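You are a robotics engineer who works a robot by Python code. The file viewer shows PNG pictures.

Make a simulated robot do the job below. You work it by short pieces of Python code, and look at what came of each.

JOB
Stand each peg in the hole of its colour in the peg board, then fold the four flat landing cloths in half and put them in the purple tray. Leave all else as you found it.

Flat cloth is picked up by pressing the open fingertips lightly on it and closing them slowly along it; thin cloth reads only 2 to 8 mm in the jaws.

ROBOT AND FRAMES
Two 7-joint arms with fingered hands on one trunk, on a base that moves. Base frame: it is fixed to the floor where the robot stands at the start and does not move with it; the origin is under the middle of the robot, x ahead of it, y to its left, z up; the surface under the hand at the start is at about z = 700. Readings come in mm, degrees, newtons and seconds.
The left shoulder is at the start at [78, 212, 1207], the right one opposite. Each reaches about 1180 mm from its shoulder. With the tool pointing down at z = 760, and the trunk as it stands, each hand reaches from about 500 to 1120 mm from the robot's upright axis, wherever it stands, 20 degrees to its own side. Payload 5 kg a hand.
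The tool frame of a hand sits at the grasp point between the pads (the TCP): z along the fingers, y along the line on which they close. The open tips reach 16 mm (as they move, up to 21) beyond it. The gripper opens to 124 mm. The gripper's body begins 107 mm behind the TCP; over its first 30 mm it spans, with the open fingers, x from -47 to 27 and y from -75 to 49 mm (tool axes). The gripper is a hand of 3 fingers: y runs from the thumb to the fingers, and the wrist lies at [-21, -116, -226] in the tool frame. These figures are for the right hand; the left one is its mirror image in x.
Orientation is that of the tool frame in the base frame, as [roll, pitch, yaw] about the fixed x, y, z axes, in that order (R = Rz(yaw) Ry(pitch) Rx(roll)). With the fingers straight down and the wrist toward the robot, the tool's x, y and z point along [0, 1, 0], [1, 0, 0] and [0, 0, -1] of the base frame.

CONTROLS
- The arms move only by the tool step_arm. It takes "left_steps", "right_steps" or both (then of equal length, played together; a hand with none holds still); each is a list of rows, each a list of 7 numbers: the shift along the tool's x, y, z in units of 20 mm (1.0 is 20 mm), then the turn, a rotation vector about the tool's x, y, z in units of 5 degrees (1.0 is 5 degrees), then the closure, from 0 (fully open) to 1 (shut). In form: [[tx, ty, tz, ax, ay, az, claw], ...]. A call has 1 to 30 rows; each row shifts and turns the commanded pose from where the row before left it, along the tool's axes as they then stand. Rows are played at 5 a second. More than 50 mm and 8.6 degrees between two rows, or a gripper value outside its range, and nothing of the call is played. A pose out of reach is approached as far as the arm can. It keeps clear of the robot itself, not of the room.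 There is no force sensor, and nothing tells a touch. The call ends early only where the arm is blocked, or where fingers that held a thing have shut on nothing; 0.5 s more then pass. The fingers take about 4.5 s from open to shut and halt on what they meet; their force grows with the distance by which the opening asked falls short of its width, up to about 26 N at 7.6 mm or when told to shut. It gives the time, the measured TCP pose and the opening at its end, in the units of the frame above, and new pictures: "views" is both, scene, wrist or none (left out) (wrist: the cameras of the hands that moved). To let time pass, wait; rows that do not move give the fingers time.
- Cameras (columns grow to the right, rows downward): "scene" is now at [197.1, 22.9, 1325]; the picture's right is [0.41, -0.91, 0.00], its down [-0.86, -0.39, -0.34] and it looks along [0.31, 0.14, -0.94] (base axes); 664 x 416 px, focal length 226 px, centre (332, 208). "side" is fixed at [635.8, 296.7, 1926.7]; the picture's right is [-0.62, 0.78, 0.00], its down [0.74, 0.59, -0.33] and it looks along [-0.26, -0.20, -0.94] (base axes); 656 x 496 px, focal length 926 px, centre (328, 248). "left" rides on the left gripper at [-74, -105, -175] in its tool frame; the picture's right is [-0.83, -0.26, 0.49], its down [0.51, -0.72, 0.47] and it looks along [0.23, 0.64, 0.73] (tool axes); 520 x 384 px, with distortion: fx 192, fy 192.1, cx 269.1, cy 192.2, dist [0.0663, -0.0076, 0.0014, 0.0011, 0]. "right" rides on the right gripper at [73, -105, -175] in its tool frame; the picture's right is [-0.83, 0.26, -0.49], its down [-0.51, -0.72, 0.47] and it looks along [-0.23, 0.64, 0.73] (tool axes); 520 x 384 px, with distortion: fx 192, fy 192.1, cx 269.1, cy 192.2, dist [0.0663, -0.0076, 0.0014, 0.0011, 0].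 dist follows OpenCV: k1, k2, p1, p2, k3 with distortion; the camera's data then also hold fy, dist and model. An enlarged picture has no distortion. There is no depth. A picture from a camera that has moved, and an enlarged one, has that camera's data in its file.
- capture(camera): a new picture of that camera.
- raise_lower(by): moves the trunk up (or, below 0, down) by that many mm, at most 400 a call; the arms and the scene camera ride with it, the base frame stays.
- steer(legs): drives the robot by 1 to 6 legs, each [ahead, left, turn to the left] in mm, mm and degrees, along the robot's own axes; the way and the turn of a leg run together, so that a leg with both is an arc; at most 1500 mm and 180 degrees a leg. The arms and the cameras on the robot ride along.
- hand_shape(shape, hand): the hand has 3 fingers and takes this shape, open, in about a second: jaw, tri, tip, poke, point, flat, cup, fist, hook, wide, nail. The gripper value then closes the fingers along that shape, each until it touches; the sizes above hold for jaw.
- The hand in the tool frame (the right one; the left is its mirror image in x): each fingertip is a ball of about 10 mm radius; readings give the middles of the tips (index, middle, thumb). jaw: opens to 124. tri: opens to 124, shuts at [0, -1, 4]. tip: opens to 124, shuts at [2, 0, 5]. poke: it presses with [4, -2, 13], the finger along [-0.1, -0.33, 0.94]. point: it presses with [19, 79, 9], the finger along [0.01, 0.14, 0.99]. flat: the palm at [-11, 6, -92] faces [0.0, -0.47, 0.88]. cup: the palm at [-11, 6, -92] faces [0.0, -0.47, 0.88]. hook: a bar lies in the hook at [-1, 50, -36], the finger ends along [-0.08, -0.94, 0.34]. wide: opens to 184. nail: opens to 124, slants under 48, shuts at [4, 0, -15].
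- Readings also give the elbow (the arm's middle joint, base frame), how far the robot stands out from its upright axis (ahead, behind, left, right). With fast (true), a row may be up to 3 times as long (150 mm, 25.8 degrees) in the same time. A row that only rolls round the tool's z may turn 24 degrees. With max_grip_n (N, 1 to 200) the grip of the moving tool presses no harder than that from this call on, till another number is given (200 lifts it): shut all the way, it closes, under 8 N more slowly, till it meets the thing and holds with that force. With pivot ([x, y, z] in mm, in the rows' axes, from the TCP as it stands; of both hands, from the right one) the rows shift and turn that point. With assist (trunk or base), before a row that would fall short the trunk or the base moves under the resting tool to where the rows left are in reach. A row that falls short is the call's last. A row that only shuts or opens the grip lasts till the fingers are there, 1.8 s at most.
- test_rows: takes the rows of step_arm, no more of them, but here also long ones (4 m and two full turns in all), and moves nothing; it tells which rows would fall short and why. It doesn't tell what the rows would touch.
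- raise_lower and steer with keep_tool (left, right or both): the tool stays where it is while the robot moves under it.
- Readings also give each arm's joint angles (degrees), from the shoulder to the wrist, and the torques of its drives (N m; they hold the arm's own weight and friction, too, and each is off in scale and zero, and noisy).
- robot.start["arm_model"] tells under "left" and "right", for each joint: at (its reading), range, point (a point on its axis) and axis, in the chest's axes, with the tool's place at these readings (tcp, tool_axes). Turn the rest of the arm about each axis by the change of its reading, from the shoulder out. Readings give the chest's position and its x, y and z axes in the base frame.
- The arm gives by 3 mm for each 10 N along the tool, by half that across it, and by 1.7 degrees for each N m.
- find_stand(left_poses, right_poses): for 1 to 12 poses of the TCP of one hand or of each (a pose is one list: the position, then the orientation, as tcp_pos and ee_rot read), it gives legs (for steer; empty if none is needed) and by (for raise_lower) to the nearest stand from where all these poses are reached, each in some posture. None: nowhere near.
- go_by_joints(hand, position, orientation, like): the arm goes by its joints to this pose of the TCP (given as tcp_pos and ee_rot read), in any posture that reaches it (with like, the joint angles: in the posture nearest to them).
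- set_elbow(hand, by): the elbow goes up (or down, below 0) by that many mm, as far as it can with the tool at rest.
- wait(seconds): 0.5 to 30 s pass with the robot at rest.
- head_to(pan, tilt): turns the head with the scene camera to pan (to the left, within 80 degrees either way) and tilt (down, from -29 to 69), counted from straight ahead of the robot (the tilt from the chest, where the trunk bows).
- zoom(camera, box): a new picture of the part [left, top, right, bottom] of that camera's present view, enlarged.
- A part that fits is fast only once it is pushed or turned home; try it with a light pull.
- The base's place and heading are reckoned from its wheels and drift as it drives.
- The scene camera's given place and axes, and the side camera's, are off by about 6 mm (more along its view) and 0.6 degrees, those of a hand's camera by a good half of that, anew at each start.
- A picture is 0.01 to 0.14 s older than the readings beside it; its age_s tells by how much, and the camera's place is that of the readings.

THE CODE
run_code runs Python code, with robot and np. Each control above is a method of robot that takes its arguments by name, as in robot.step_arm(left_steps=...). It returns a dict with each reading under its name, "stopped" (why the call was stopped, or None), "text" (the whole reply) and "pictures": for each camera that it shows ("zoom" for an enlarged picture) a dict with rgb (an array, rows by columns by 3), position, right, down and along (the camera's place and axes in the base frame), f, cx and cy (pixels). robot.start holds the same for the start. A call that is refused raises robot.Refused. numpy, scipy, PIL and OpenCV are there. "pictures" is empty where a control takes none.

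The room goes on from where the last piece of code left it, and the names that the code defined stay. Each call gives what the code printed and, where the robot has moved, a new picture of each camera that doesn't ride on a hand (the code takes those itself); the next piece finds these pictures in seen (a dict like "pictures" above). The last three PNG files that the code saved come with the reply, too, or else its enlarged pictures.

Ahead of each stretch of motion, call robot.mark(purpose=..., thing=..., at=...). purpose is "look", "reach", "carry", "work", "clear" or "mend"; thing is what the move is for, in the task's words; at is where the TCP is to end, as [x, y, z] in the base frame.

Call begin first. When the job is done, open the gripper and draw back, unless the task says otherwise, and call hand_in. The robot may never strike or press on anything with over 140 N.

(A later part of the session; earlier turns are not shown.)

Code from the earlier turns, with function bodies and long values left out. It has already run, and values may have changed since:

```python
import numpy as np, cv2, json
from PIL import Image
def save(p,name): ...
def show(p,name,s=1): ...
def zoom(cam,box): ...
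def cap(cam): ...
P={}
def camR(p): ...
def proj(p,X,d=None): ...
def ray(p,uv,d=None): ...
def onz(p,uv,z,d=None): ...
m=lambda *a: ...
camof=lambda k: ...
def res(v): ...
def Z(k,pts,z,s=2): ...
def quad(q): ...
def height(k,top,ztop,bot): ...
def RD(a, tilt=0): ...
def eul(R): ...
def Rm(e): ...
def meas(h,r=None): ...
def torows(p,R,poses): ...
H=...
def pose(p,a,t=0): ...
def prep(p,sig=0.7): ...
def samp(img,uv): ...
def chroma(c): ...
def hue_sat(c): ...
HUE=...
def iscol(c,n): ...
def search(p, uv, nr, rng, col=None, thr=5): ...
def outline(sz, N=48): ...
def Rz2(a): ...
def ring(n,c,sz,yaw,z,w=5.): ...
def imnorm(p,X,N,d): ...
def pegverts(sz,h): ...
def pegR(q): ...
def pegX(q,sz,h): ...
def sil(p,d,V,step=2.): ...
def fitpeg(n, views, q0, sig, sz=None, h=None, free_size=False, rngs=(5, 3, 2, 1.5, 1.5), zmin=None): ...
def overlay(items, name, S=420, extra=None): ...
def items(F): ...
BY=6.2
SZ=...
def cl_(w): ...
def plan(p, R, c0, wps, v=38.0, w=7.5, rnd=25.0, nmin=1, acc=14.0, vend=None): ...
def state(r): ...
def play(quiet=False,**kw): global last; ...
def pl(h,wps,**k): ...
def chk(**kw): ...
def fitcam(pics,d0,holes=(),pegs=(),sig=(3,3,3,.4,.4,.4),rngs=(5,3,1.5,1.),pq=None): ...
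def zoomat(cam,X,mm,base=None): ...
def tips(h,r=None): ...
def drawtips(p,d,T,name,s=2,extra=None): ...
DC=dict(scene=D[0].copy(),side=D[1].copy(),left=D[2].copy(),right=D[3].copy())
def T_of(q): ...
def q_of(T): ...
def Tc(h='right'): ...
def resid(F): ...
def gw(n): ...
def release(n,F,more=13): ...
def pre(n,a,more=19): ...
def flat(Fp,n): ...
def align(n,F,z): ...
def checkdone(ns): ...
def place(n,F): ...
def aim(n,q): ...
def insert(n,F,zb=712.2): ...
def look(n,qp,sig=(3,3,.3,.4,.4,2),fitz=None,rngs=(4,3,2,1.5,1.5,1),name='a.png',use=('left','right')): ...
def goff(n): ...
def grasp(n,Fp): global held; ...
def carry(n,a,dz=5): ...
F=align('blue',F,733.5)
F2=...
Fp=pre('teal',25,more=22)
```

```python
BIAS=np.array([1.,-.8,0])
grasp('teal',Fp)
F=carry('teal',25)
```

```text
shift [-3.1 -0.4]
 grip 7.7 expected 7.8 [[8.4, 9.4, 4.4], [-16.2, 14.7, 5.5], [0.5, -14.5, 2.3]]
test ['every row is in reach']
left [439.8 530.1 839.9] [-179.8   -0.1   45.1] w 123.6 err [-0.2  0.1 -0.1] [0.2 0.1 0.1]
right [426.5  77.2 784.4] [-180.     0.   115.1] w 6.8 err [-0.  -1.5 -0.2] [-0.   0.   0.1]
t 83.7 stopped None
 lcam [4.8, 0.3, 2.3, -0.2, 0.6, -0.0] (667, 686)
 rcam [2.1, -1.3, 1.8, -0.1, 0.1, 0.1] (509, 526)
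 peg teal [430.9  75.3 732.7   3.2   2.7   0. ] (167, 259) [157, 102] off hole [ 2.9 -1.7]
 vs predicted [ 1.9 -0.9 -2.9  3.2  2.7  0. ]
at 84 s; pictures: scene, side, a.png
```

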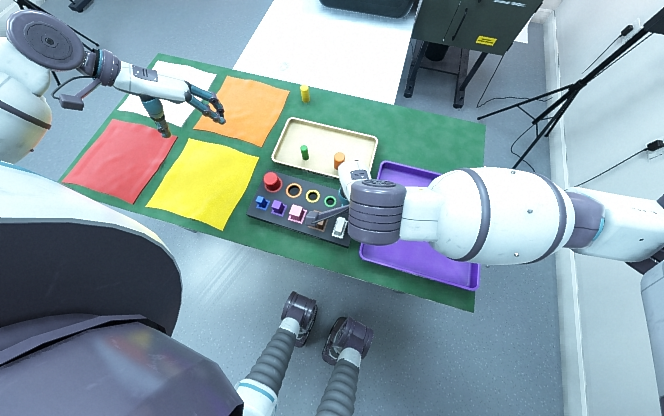

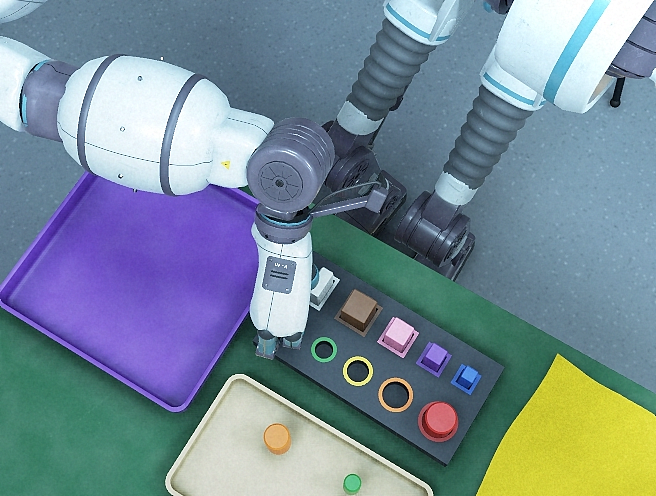

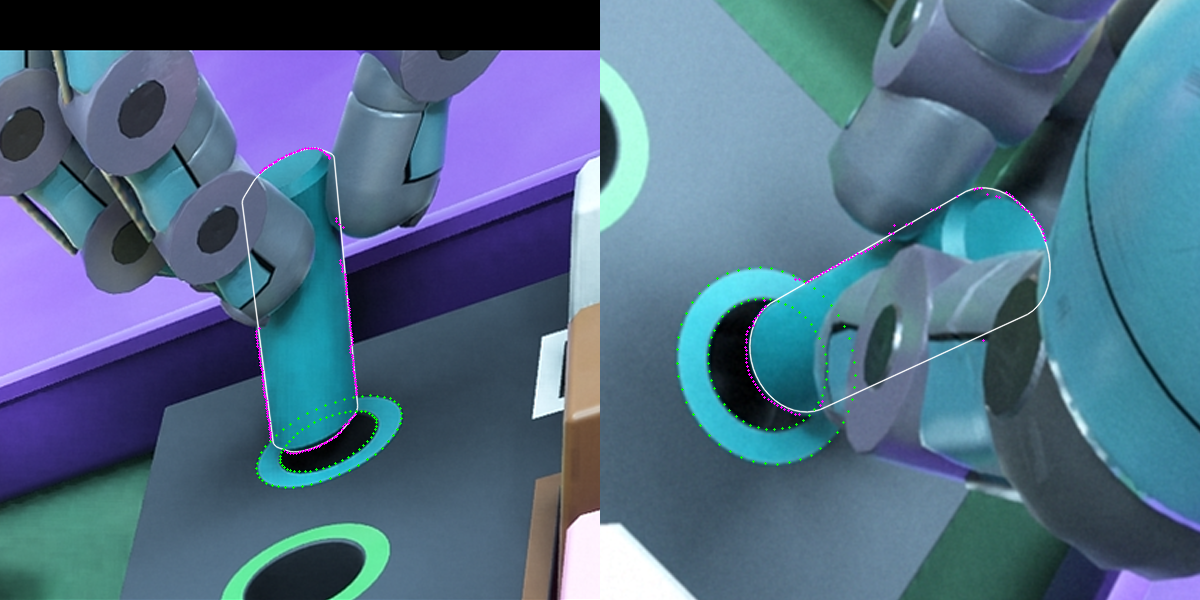

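```python
F=look('teal',F['q'],sig=(3,3,2,3,3,3),rngs=(2,1.5,1,1),name='c.png'); resid(F)
def align(n,F,z):
    q=F['q']; hd=np.linalg.inv(Tc())@T_of(q); tl,yaw=aim(n,q)
    T=T_of(np.r_[H[n][:2],z,tl,yaw])@np.linalg.inv(hd)
    robot.mark(purpose='carry',thing=n+' peg',at=list(map(float,T[:3,3])))
    play(right=pl('right',[(T[:3,3],T[:3,:3],1.)],nmin=2),quiet=True)
    return look(n,q_of(Tc()@hd),sig=(3,3,1,1.5,1.5,3),rngs=(2,1.5,1,1))
F=align('teal',F,733.3)
```

```text
lcam [4.8, 0.3, 2.3, -0.2, 0.6, -0.0] (678, 692)
 rcam [1.9, -1.3, 1.8, -0.1, 0.1, 0.1] (508, 525)
 peg teal [430.9  75.3 732.4   3.9   3.3   0. ] (180, 259) [161, 98] off hole [ 2.9 -1.6]
  f 1221.3 161 [-1.3 -0.8 -0.4 -0.1  0.5]
  f 894.8 98 [-2.3 -1.5 -0.2  0.3  0.7]
 lcam [4.7, 0.6, 2.3, -0.3, 0.5, -0.0] (674, 693)
 rcam [1.5, -1.6, 1.9, -0.1, 0.1, 0.0] (455, 474)
 peg teal [427.3  77.7 733.5   0.5   0.1   0. ] (184, 260) [164, 96] off hole [-0.6  0.7]
at 85 s; pictures: scene, side, c.png, a.png
```

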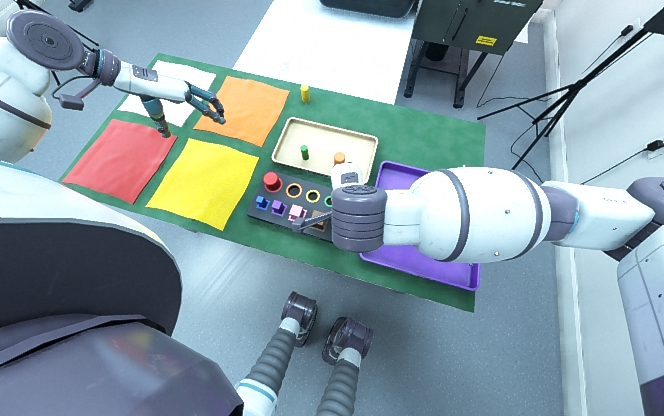

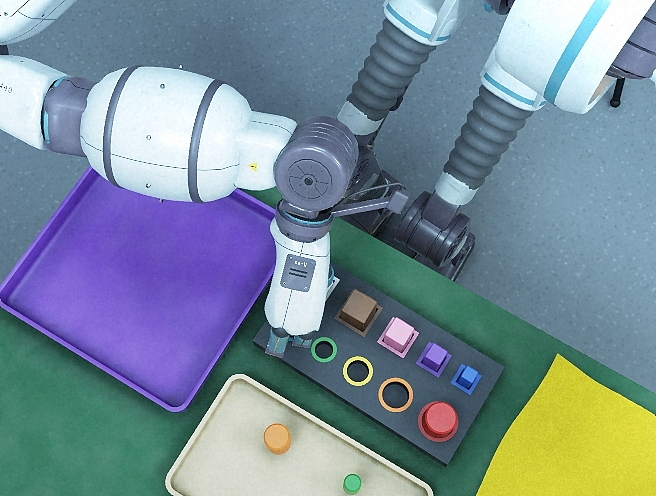

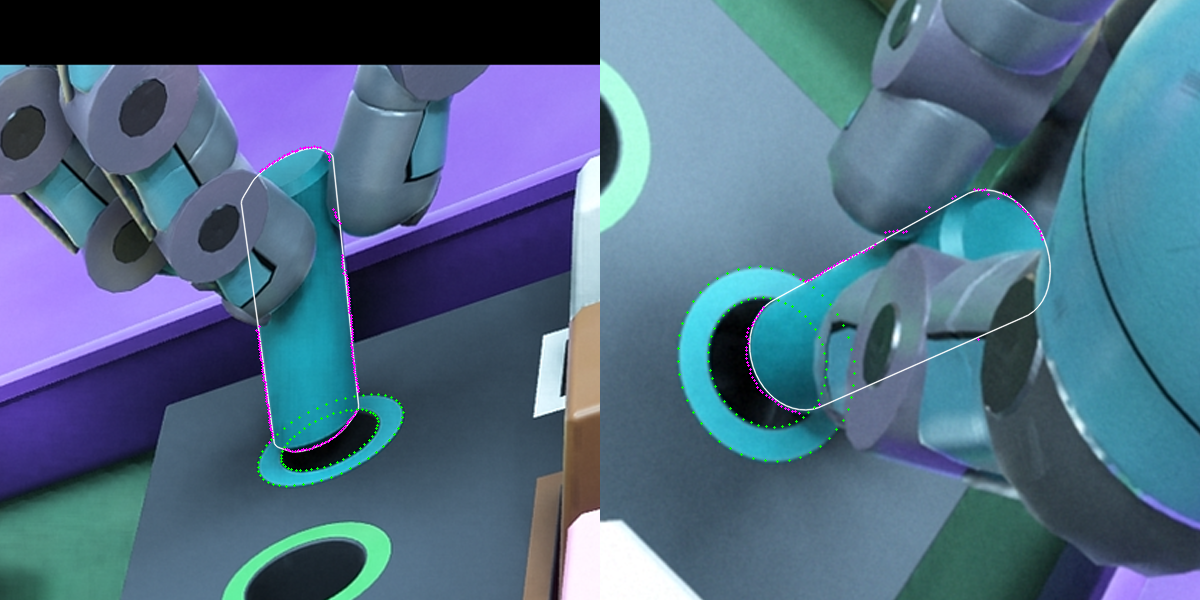

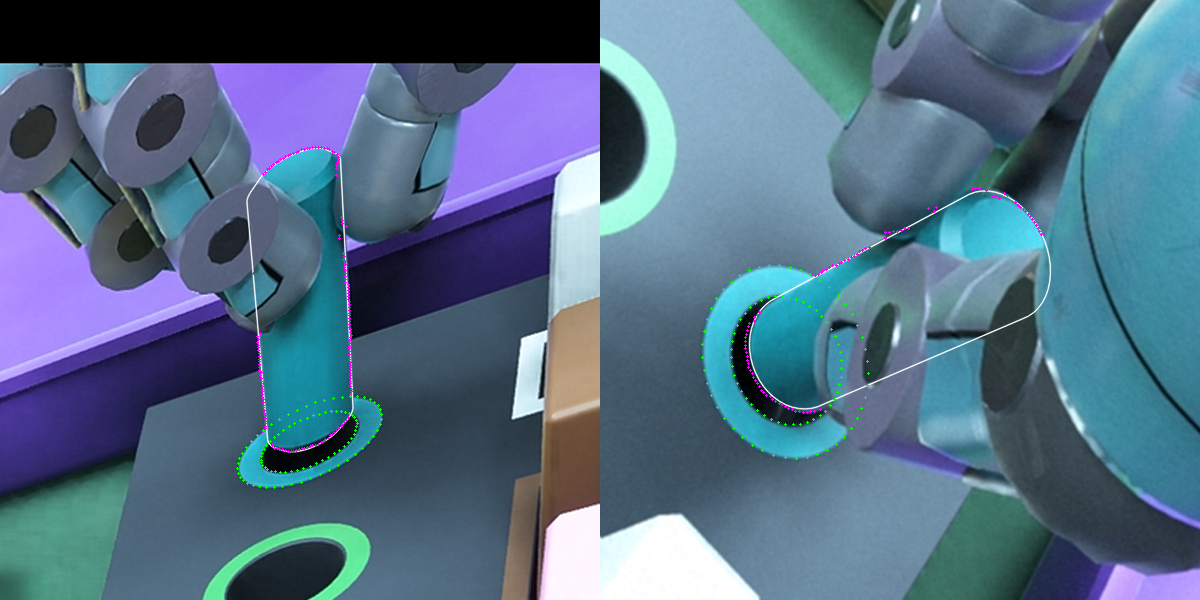

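```python
F2=insert('teal',F,712.8)
assert F2['q'][2]<715.5
release('teal',F2,more=14)
Fp=pre('green',25,more=21)
```

```text
left [439.7 530.2 840.1] [-179.9   -0.1   45.2] w 123.6 err [-0.3  0.2  0.1] [0.1 0.  0.2]
right [420.9  82.3 763.7] [178.8   4.8 115.1] w 6.6 err [-0.3 -0.8 -0.4] [0.  0.2 0.1]
t 86.0 stopped None
 lcam [4.7, 0.3, 2.3, -0.3, 0.6, -0.0] (658, 679)
 rcam [2.1, -1.3, 1.7, -0.1, 0.1, 0.1] (403, 418)
 peg teal [428.4  77.6 712.7   0.6  -0.4   0. ] (77, 103) [65, 38] off hole [0.5 0.7]
test ['every row is in reach']
left [439.7 530.1 840.1] [-179.8   -0.1   45.1] w 123.6 err [-0.3  0.1  0.1] [0.2 0.1 0.1]
right [533.3 263.2 792.2] [179.9   0.2 115.2] w 32.0 err [-0.1 -1.1  0. ] [-0.1 -0.2  0.2]
t 89.8 stopped None
 pre green [534.5 261.9 707.2   0.   -0.   -0. ] shift [-1.1  0.2  0.1  0.  -0.   0. ] (142, 144)
at 90 s; pictures: scene, side, b.png, p.png
```

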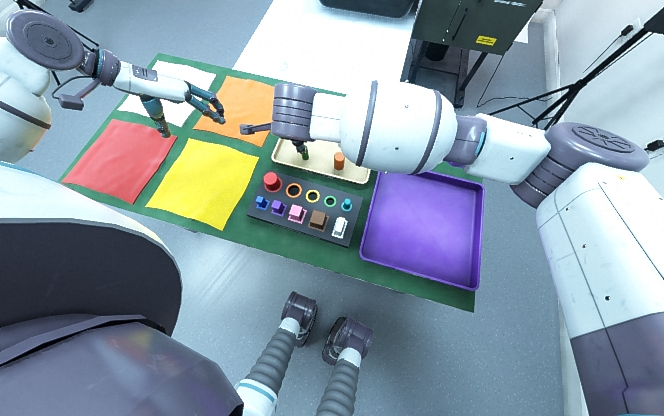

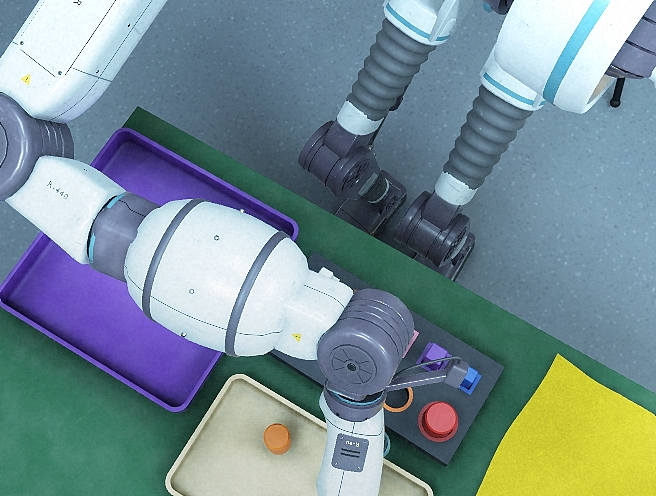

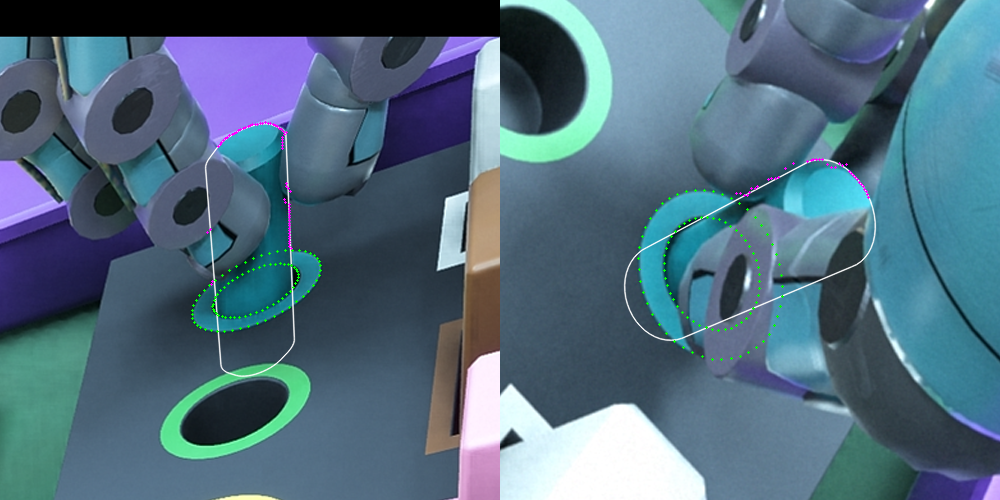

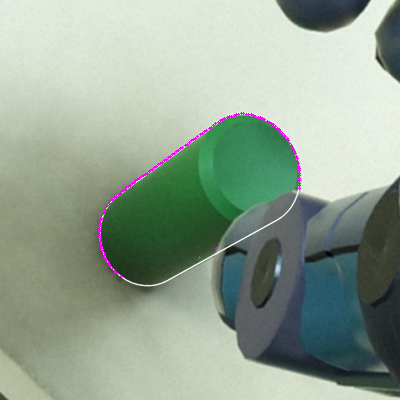

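```python
def goff(n):
    r=SZ[n][0]/2
    return np.array([-2.3,(r+9-np.sqrt((r+8.5)**2-12**2))/2-1.3,0])
BIAS=np.array([0,0,0.])
grasp('green',Fp)
F=carry('green',25,dz=5.5)
```

```text
shift [-1.1  0.2]
 grip 12.7 expected 12.2 [[8.8, 14.8, 4.7], [-15.4, 12.4, 5.6], [-0.1, -19.9, 3.9]]
test ['every row is in reach']
left [439.8 530.2 840. ] [-179.8   -0.1   45.1] w 123.6 err [-0.2  0.2  0. ] [0.2 0.1 0.1]
right [420.1 125.9 784.5] [179.9   0.  115.1] w 12.0 err [-0.7 -1.2 -0.6] [ 0.  -0.1  0.1]
t 95.4 stopped None
 lcam [4.7, 0.2, 2.3, -0.2, 0.6, -0.0] (600, 620)
 rcam [2.0, -2.0, 1.1, -0.1, 0.1, 0.1] (472, 491)
 peg green [422.6 124.7 734.5   0.2   0.3   0. ] (291, 393) [232, 161] off hole [-0.1 -0.8]
 vs predicted [-0.1 -0.8 -1.6  0.2  0.3  0. ]
at 95 s; pictures: scene, side, a.png
```

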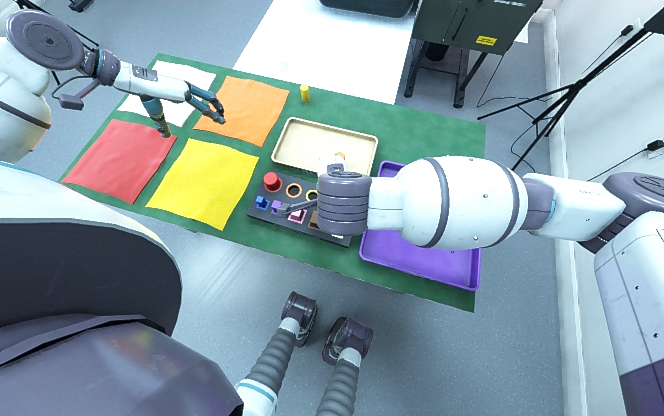

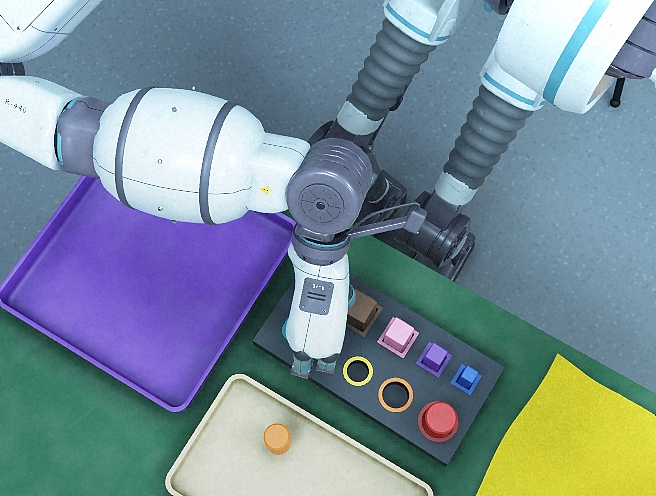

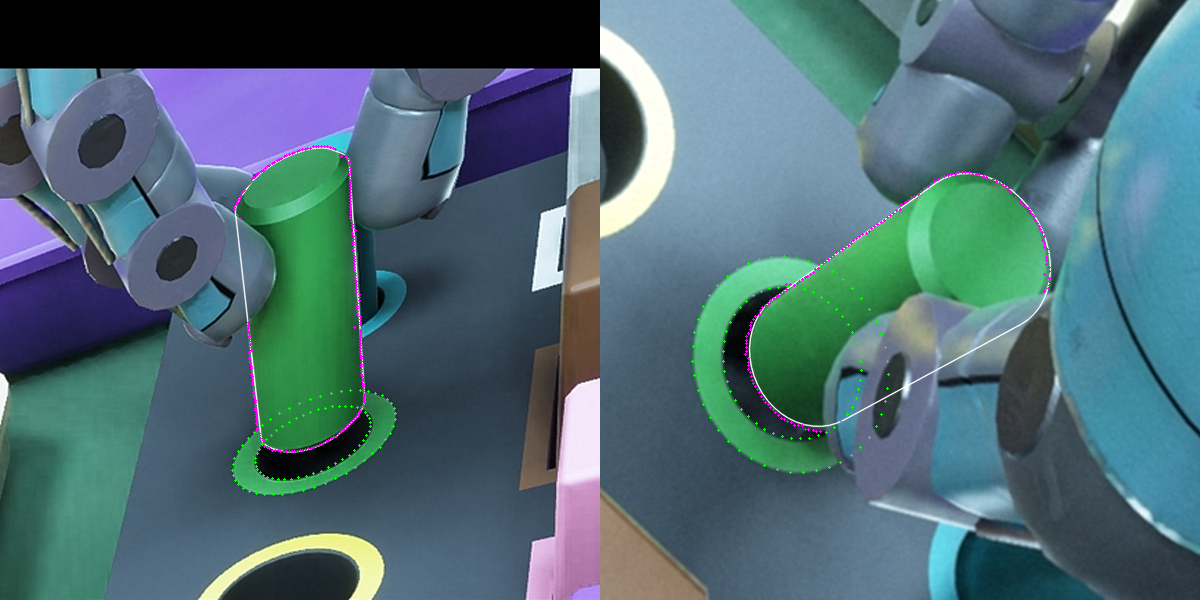

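```python
F2=insert('green',F,712.7)
assert F2['q'][2]<715.5
release('green',F2,more=13)
Fp=pre('yellow',25,more=21)
grasp('yellow',Fp)
F=carry('yellow',25,dz=5.5)
```

```text
left [439.7 530.1 840. ] [-179.9   -0.1   45.1] w 123.6 err [-0.3  0.1  0. ] [0.1 0.  0.1]
right [420.8 126.9 763.2] [179.9  -0.1 115.1] w 12.0 err [-0.1 -1.  -0.1] [ 0.1 -0.   0.1]
t 97.1 stopped None
 lcam [4.7, 0.2, 2.3, -0.2, 0.6, -0.0] (562, 587)
 rcam [1.9, -1.2, 1.1, -0.1, 0.1, 0.1] (464, 481)
 peg green [422.4 125.4 712.7   0.3   0.5   0. ] (184, 202) [114, 88] off hole [-0.4 -0.1]
test ['every row is in reach']
left [439.8 530.2 839.9] [-179.8   -0.1   45.1] w 123.6 err [-0.2  0.2 -0.1] [0.2 0.1 0.1]
right [750.2 369.  788.3] [-180.     0.1  115.2] w 37.1 err [-0.3 -0.8 -0.3] [-0.1 -0.   0.2]
t 102.1 stopped None
 pre yellow [752.8 368.4 702.7  -0.   -0.    0. ] shift [ 0.7  0.3 -0.9 -0.  -0.   0. ] (160, 174)
 shift [0.1 0.4]
 grip 15.6 expected 18.2 [[8.3, 17.1, 6.7], [-15.3, 15.4, 4.8], [-0.3, -22.9, 3.9]]
test ['every row is in reach']
left [439.8 530.2 839.9] [-179.9   -0.1   45.1] w 123.6 err [-0.2  0.2 -0.1] [0.1 0.  0.1]
right [415.9 178.3 784.6] [179.9   0.  115.1] w 17.6 err [ 0.5 -1.5 -0.5] [ 0.  -0.1  0.1]
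t 108.6 stopped None
 lcam [4.8, 0.2, 2.3, -0.2, 0.6, -0.1] (558, 575)
 rcam [2.4, -2.1, -0.2, -0.1, 0.0, 0.1] (529, 544)
 peg yellow [417.2 176.7 735.3   0.3  -0.3   0. ] (324, 420) [248, 172] off hole [ 0.2 -1.3]
 vs predicted [ 0.2 -1.3 -0.8  0.3 -0.3  0. ]
at 109 s; pictures: scene, side, b.png, p.png, a.png
```

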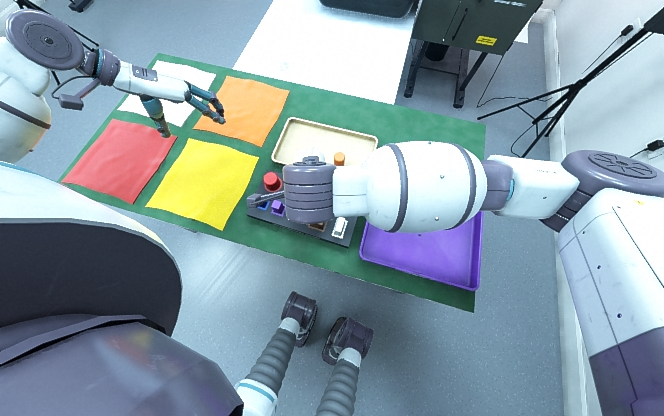

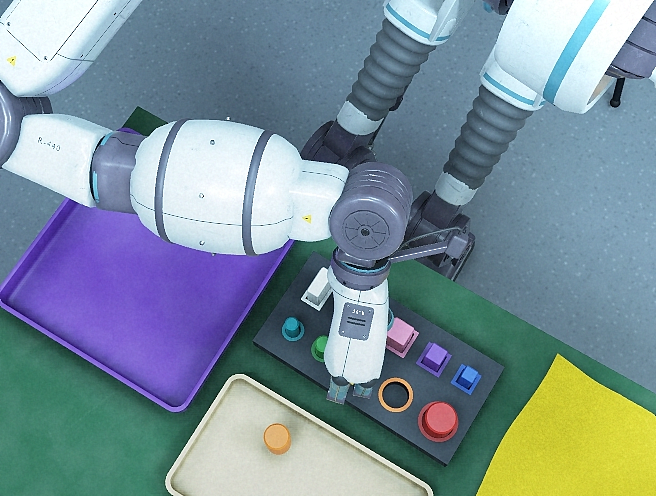

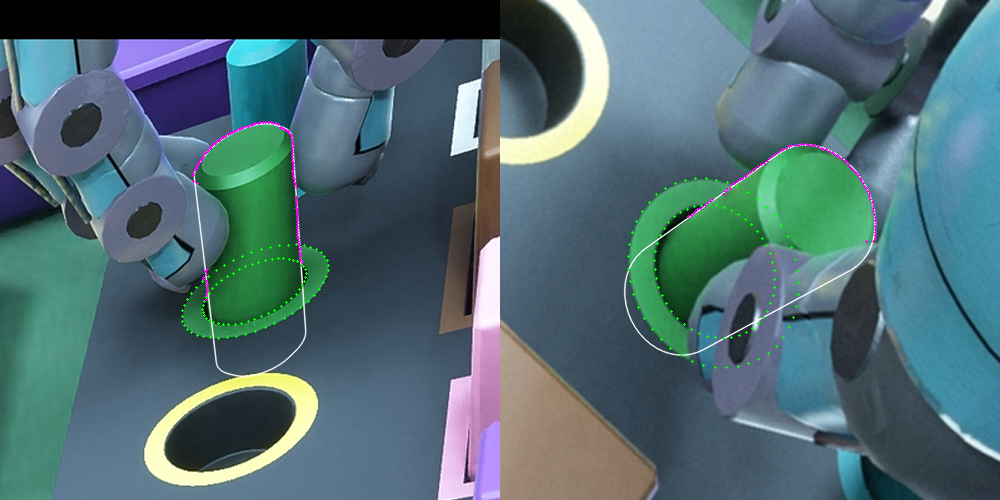

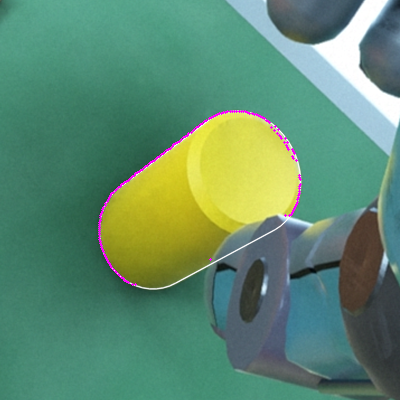

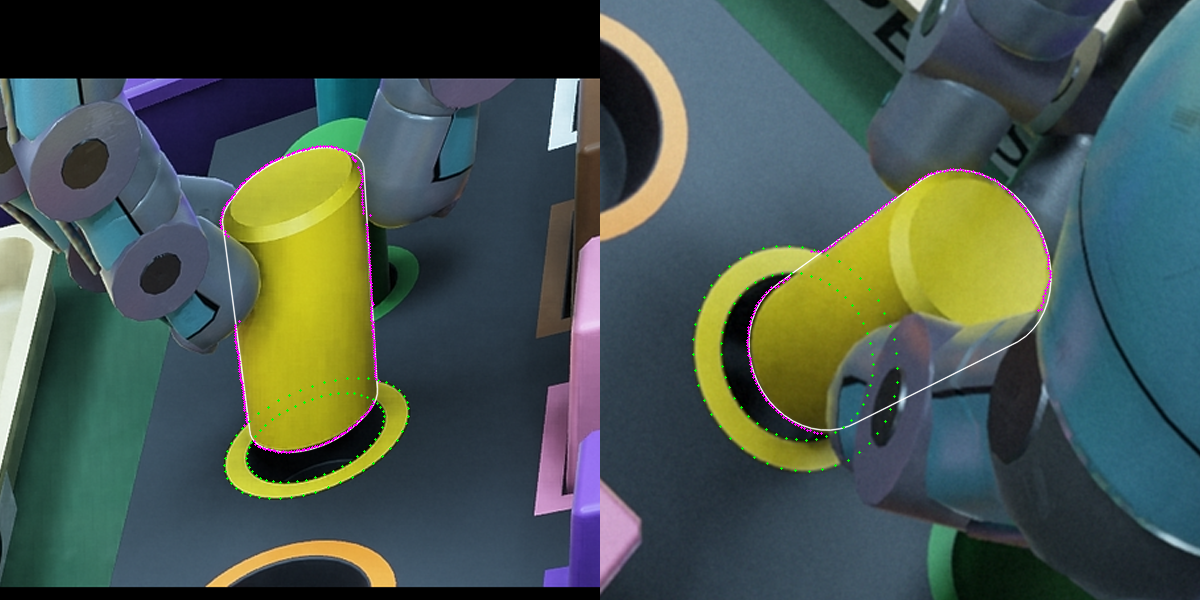

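```python
F2=insert('yellow',F,712.7)
assert F2['q'][2]<715.5
release('yellow',F2,more=13)
Fp=pre('orange',16,more=20)
BIAS=np.array([0,.6,0.])
grasp('orange',Fp)
F=carry('orange',16,dz=5.5)
```

```text
left [439.6 530.1 840.1] [-179.9   -0.1   45.1] w 123.6 err [-0.4  0.1  0.1] [0.1 0.  0.1]
right [415.4 179.8 763.1] [179.9  -0.1 115.1] w 17.8 err [ 0.2 -1.3  0.6] [ 0.1 -0.   0.1]
t 110.3 stopped None
 lcam [4.7, 0.2, 2.5, -0.2, 0.6, -0.0] (446, 465)
 rcam [1.8, -1.7, 1.2, -0.2, 0.1, 0.1] (471, 484)
 peg yellow [416.5 178.  712.4   0.    0.7   0. ] (164, 197) [112, 85] off hole [-0.5 -0. ]
test ['every row is in reach']
left [439.8 530.2 839.9] [-179.9   -0.1   45.1] w 123.6 err [-0.2  0.2 -0.1] [0.1 0.  0.1]
right [550.  154.8 791.9] [-179.9    0.   106. ] w 42.0 err [ 0.1 -0.4 -0. ] [-0.   0.1 -0. ]
t 113.8 stopped None
 pre orange [549.3 152.5 706.7   0.   -0.    0. ] shift [-1.8 -0.6 -0.2  0.  -0.   0. ] (243, 244)
 shift [-1.9 -0.5]
 grip 22.6 expected 24.5 [[8.9, 20.0, 5.6], [-16.2, 17.9, 4.7], [0.4, -27.1, 3.5]]
test ['every row is in reach']
left [439.8 530.2 840. ] [-179.9   -0.1   45.1] w 123.6 err [-0.2  0.2  0. ] [0.1 0.  0.1]
right [409.8 237.8 784.3] [-179.9   -0.1  105.9] w 22.3 err [ 0.1 -0.4 -0.8] [ 0.1  0.1 -0.1]
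t 119.6 stopped None
 lcam [4.8, 0.1, 2.4, -0.2, 0.6, -0.0] (325, 340)
 rcam [1.3, -1.4, 0.2, -0.1, 0.1, 0.1] (369, 380)
 peg orange [408.4 237.7 734.7   1.    1.4  -0. ] (284, 374) [232, 142] off hole [-2.4  2.2]
 vs predicted [-2.4  1.6 -1.4  1.   1.4 -0. ]
at 120 s; pictures: scene, side, b.png, p.png, a.png
```

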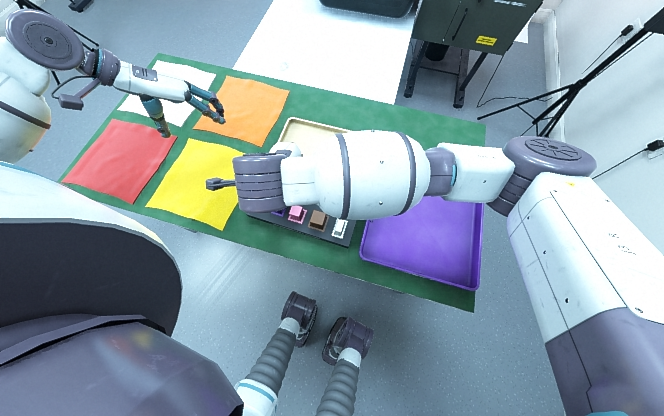

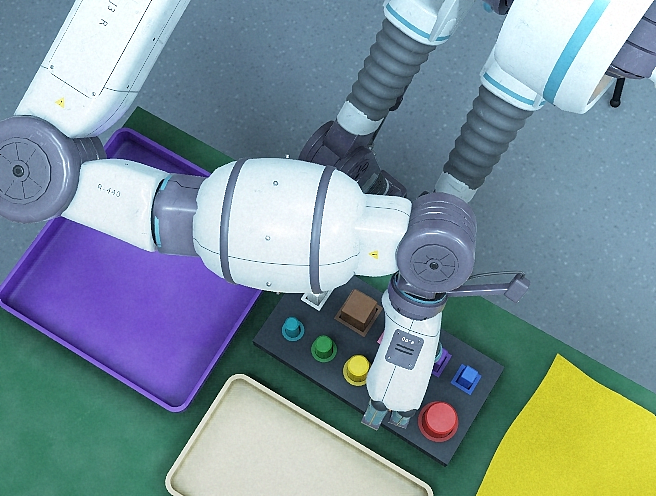

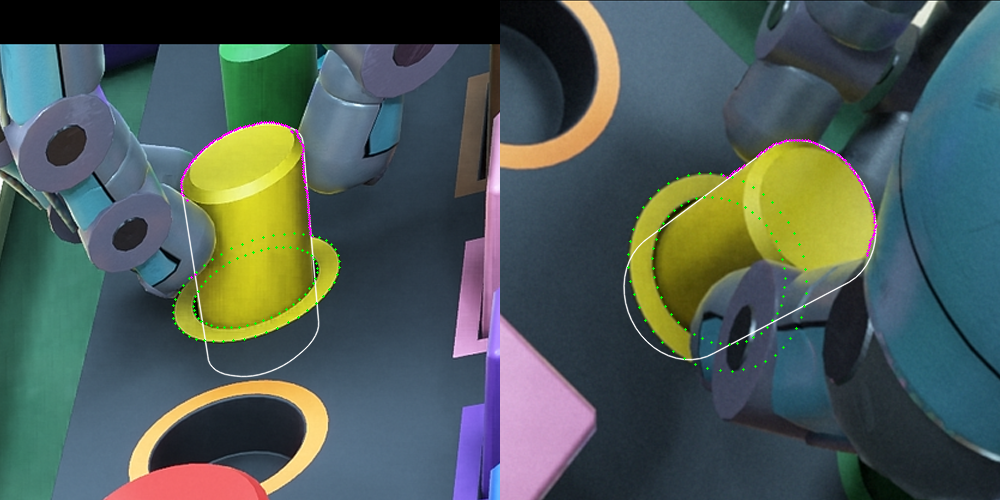

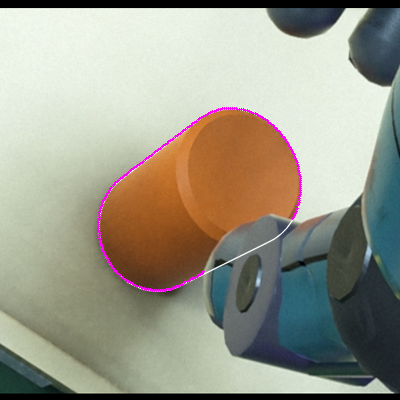

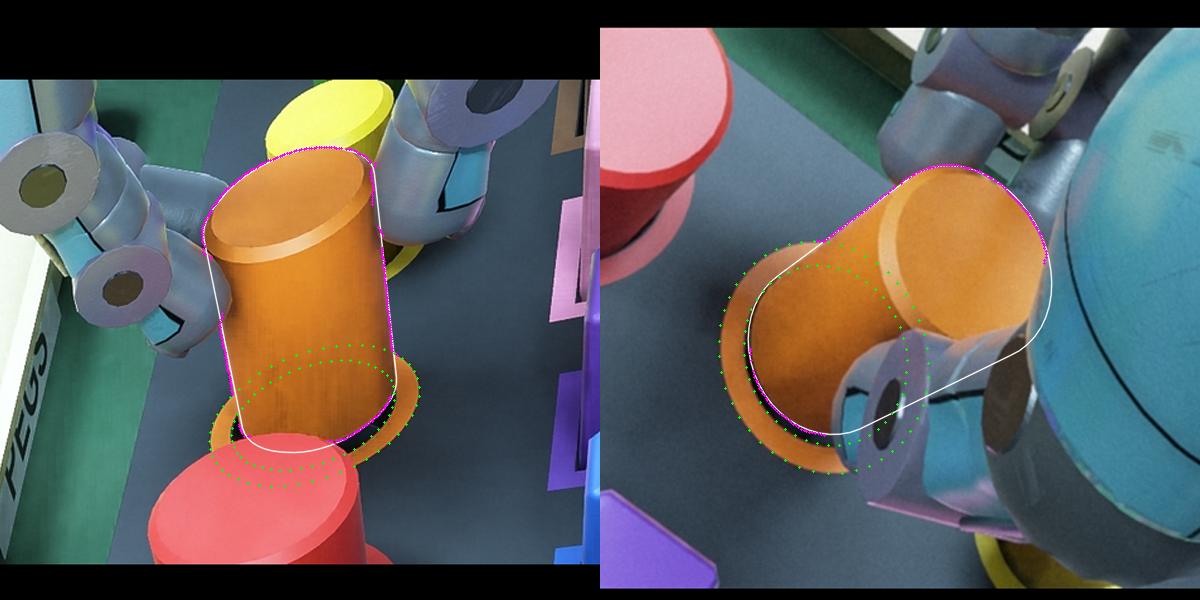

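```python
F=align('orange',F,733.3)
assert np.abs(F['q'][:2]-H['orange'][:2]).max()<1.4
F2=insert('orange',F,712.8)
assert F2['q'][2]<715.5
release('orange',F2,more=13)
P['cloths']=zoom('scene',[55,45,300,240]); show(P['cloths'],'c.png',2)
```

```text
lcam [4.8, 0.2, 2.4, -0.2, 0.6, -0.0] (340, 358)
 rcam [1.4, -1.4, 0.3, -0.1, -0.1, 0.3] (384, 411)
 peg orange [410.6 235.8 734.    0.8  -0.1  -0. ] (265, 412) [239, 173] off hole [-0.2  0.3]
left [439.7 530.2 839.9] [-179.9   -0.1   45.1] w 123.6 err [-0.3  0.2 -0.1] [0.1 0.  0.1]
right [411.  235.6 763.2] [178.8   1.4 106. ] w 21.2 err [-0.1 -1.   0.7] [-0.  -0.2  0. ]
t 121.7 stopped None
 lcam [4.7, 0.0, 2.4, -0.2, 0.5, -0.1] (317, 337)
 rcam [2.1, -1.9, 0.4, -0.1, 0.1, 0.1] (342, 358)
 peg orange [411.1 235.  713.3   1.1   0.3  -0. ] (178, 217) [135, 82] off hole [ 0.3 -0.5]
at 123 s; pictures: scene, side, a.png, b.png, c.png
```

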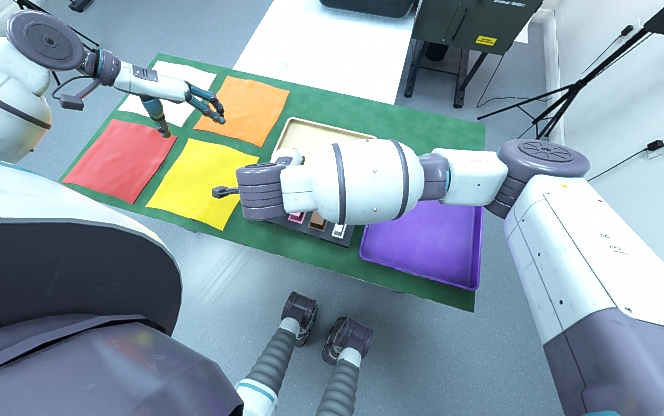

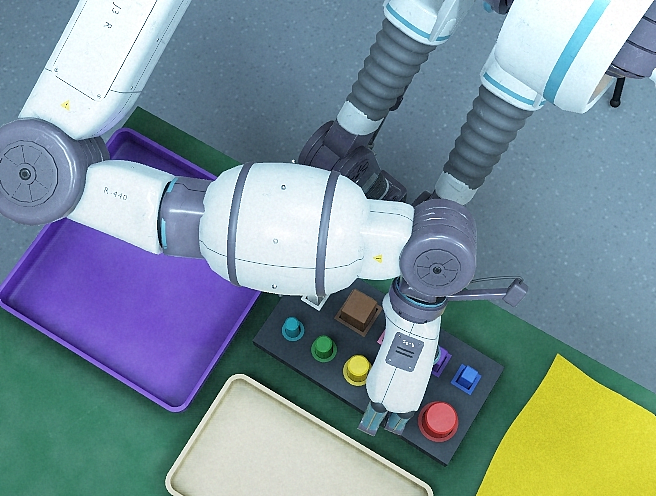

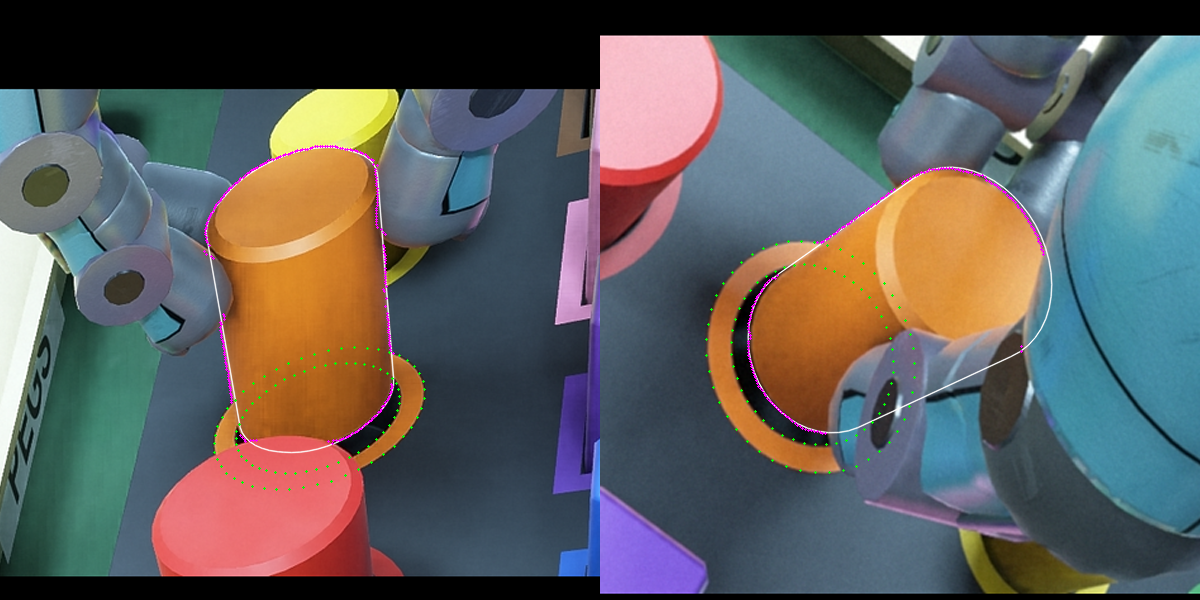

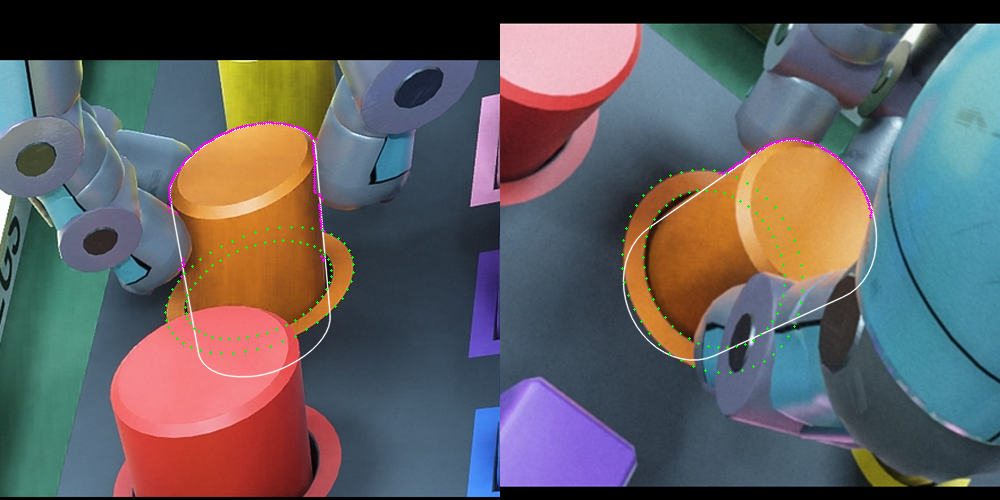

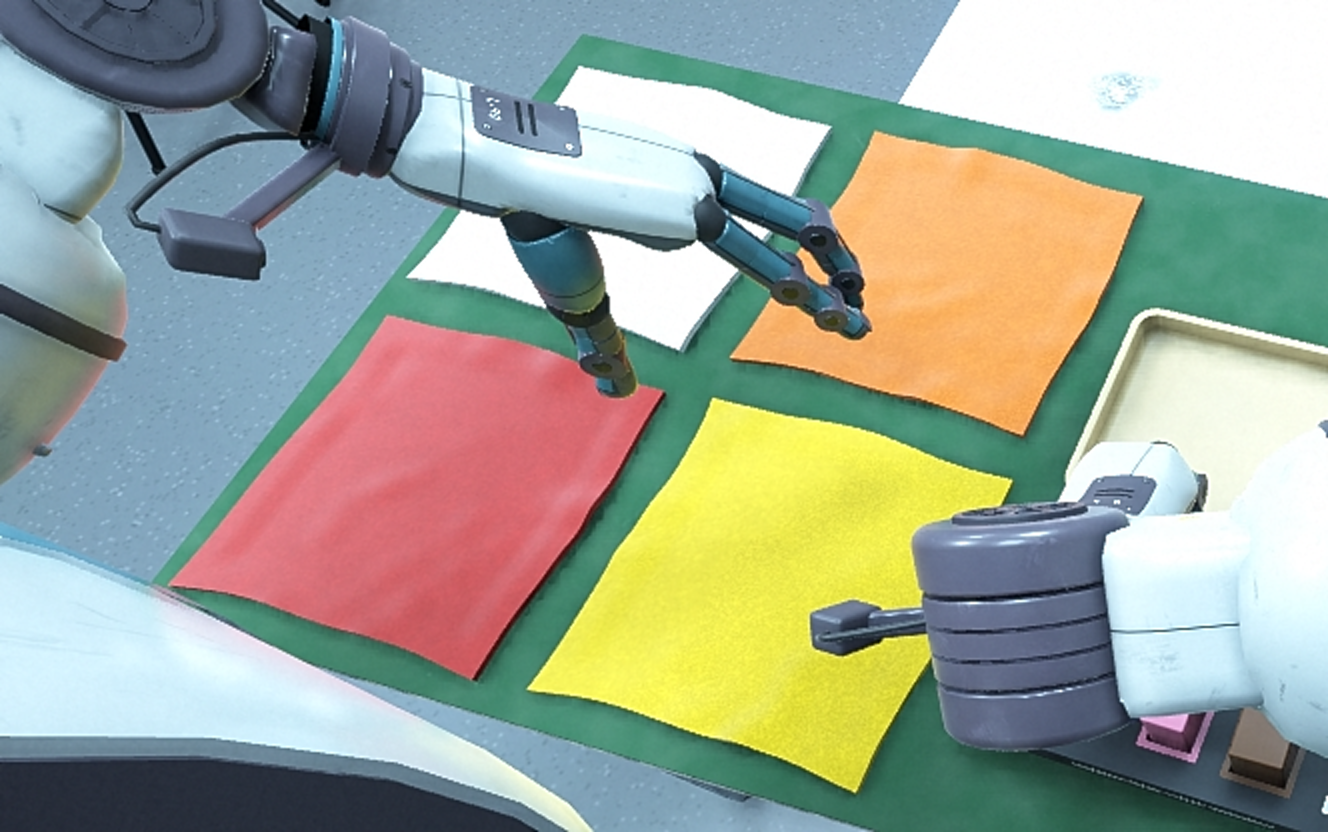

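```python
def ortho(p,d,x0,x1,y0,y1,z,s=1.,grid=50):
    xs=np.arange(x1,x0,-1/s); ys=np.arange(y1,y0,-1/s); Y,X=np.meshgrid(ys,xs)
    W=np.c_[X.ravel(),Y.ravel(),np.full(X.size,z)]; uv=proj(p,W,d).reshape(*X.shape,2).astype(np.float32)-.5
    back=((W-p['position'])@p['along']<20).reshape(X.shape); uv[back]=-10
    im=cv2.remap(np.ascontiguousarray(p['rgb'].astype(np.uint8)),uv[...,0],uv[...,1],cv2.INTER_CUBIC)
    if grid:
        for x in np.arange(np.ceil(x0/grid)*grid,x1,grid):
            r=int((x1-x)*s); cv2.putText(im,str(int(x)),(2,r+4),0,.4,(255,0,255),1)
            for y in np.arange(np.ceil(y0/grid)*grid,y1,grid): cv2.drawMarker(im,(int((y1-y)*s),r),(0,0,0),cv2.MARKER_CROSS,5)
        for y in np.arange(np.ceil(y0/grid)*grid,y1,grid): cv2.putText(im,str(int(y)),(int((y1-y)*s)-12,12),0,.4,(255,0,255),1)
    return im
Image.fromarray(ortho(P['cloths'],DC['scene'],100,830,330,1030,706,1.4)).save('a.png')
CL={}
CL['red']=Z('cloths',[(387,316),(665,391),(476,677),(170,585)],706)
CL['yellow']=np.r_[Z('cloths',[(712,399),(1012,481),(855,792),(528,689)],706)]
CL['orange']=Z('cloths',[(875,131),(1143,197),(1022,434),(730,358)],706)
CL['white']=Z('cloths',[(579,66),(831,127),(681,350),(407,277)],706)
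for n,q in CL.items(): print(n,q[:,:2].tolist(),*quad(q))
zl=zoom('left',[290,165,400,260]); show(zl,'b.png',2)
zt=zoom('side',[0,110,320,430]); show(zt,'c.png',2); P['sd_tray']=zt
```

```text
red [[388.49494310060936, 906.8463687945942], [419.27151630095705, 664.2514018301708], [175.37806751835097, 639.2678100905637], [143.18403359265662, 882.8254253373724]] c [281.6 773.3 706. ] len [244.5 245.2 245.7 246.5] ang [ -82.8 -174.2   97.5    5.6]
yellow [[427.79678410589935, 627.1980859852212], [457.84710333861017, 382.72906463920447], [211.814203060703, 358.68800241371565], [182.74447304169826, 601.1908277554156]] c [320.1 492.5 706. ] len [246.3 247.2 244.2 246.4] ang [ -83.  -174.4   96.8    6.1]
orange [[710.3302313806657, 662.9343325898142], [738.4176990611783, 419.93180918830643], [496.2539398163145, 396.297022486013], [464.7318771781936, 637.0407353008093]] c [602.4 529.1 706. ] len [244.6 243.3 242.8 247. ] ang [ -83.4 -174.4   97.5    6. ]
white [[669.5170758290174, 942.4639111865066], [698.907566164994, 699.8073850786674], [455.5488787169826, 676.1793101619305], [425.0935115697963, 919.148701739697]] c [562.3 809.4 706. ] len [244.4 244.5 244.9 245.5] ang [ -83.1 -174.5   97.1    5.4]
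at 123 s; pictures: a.png, b.png, c.png
```

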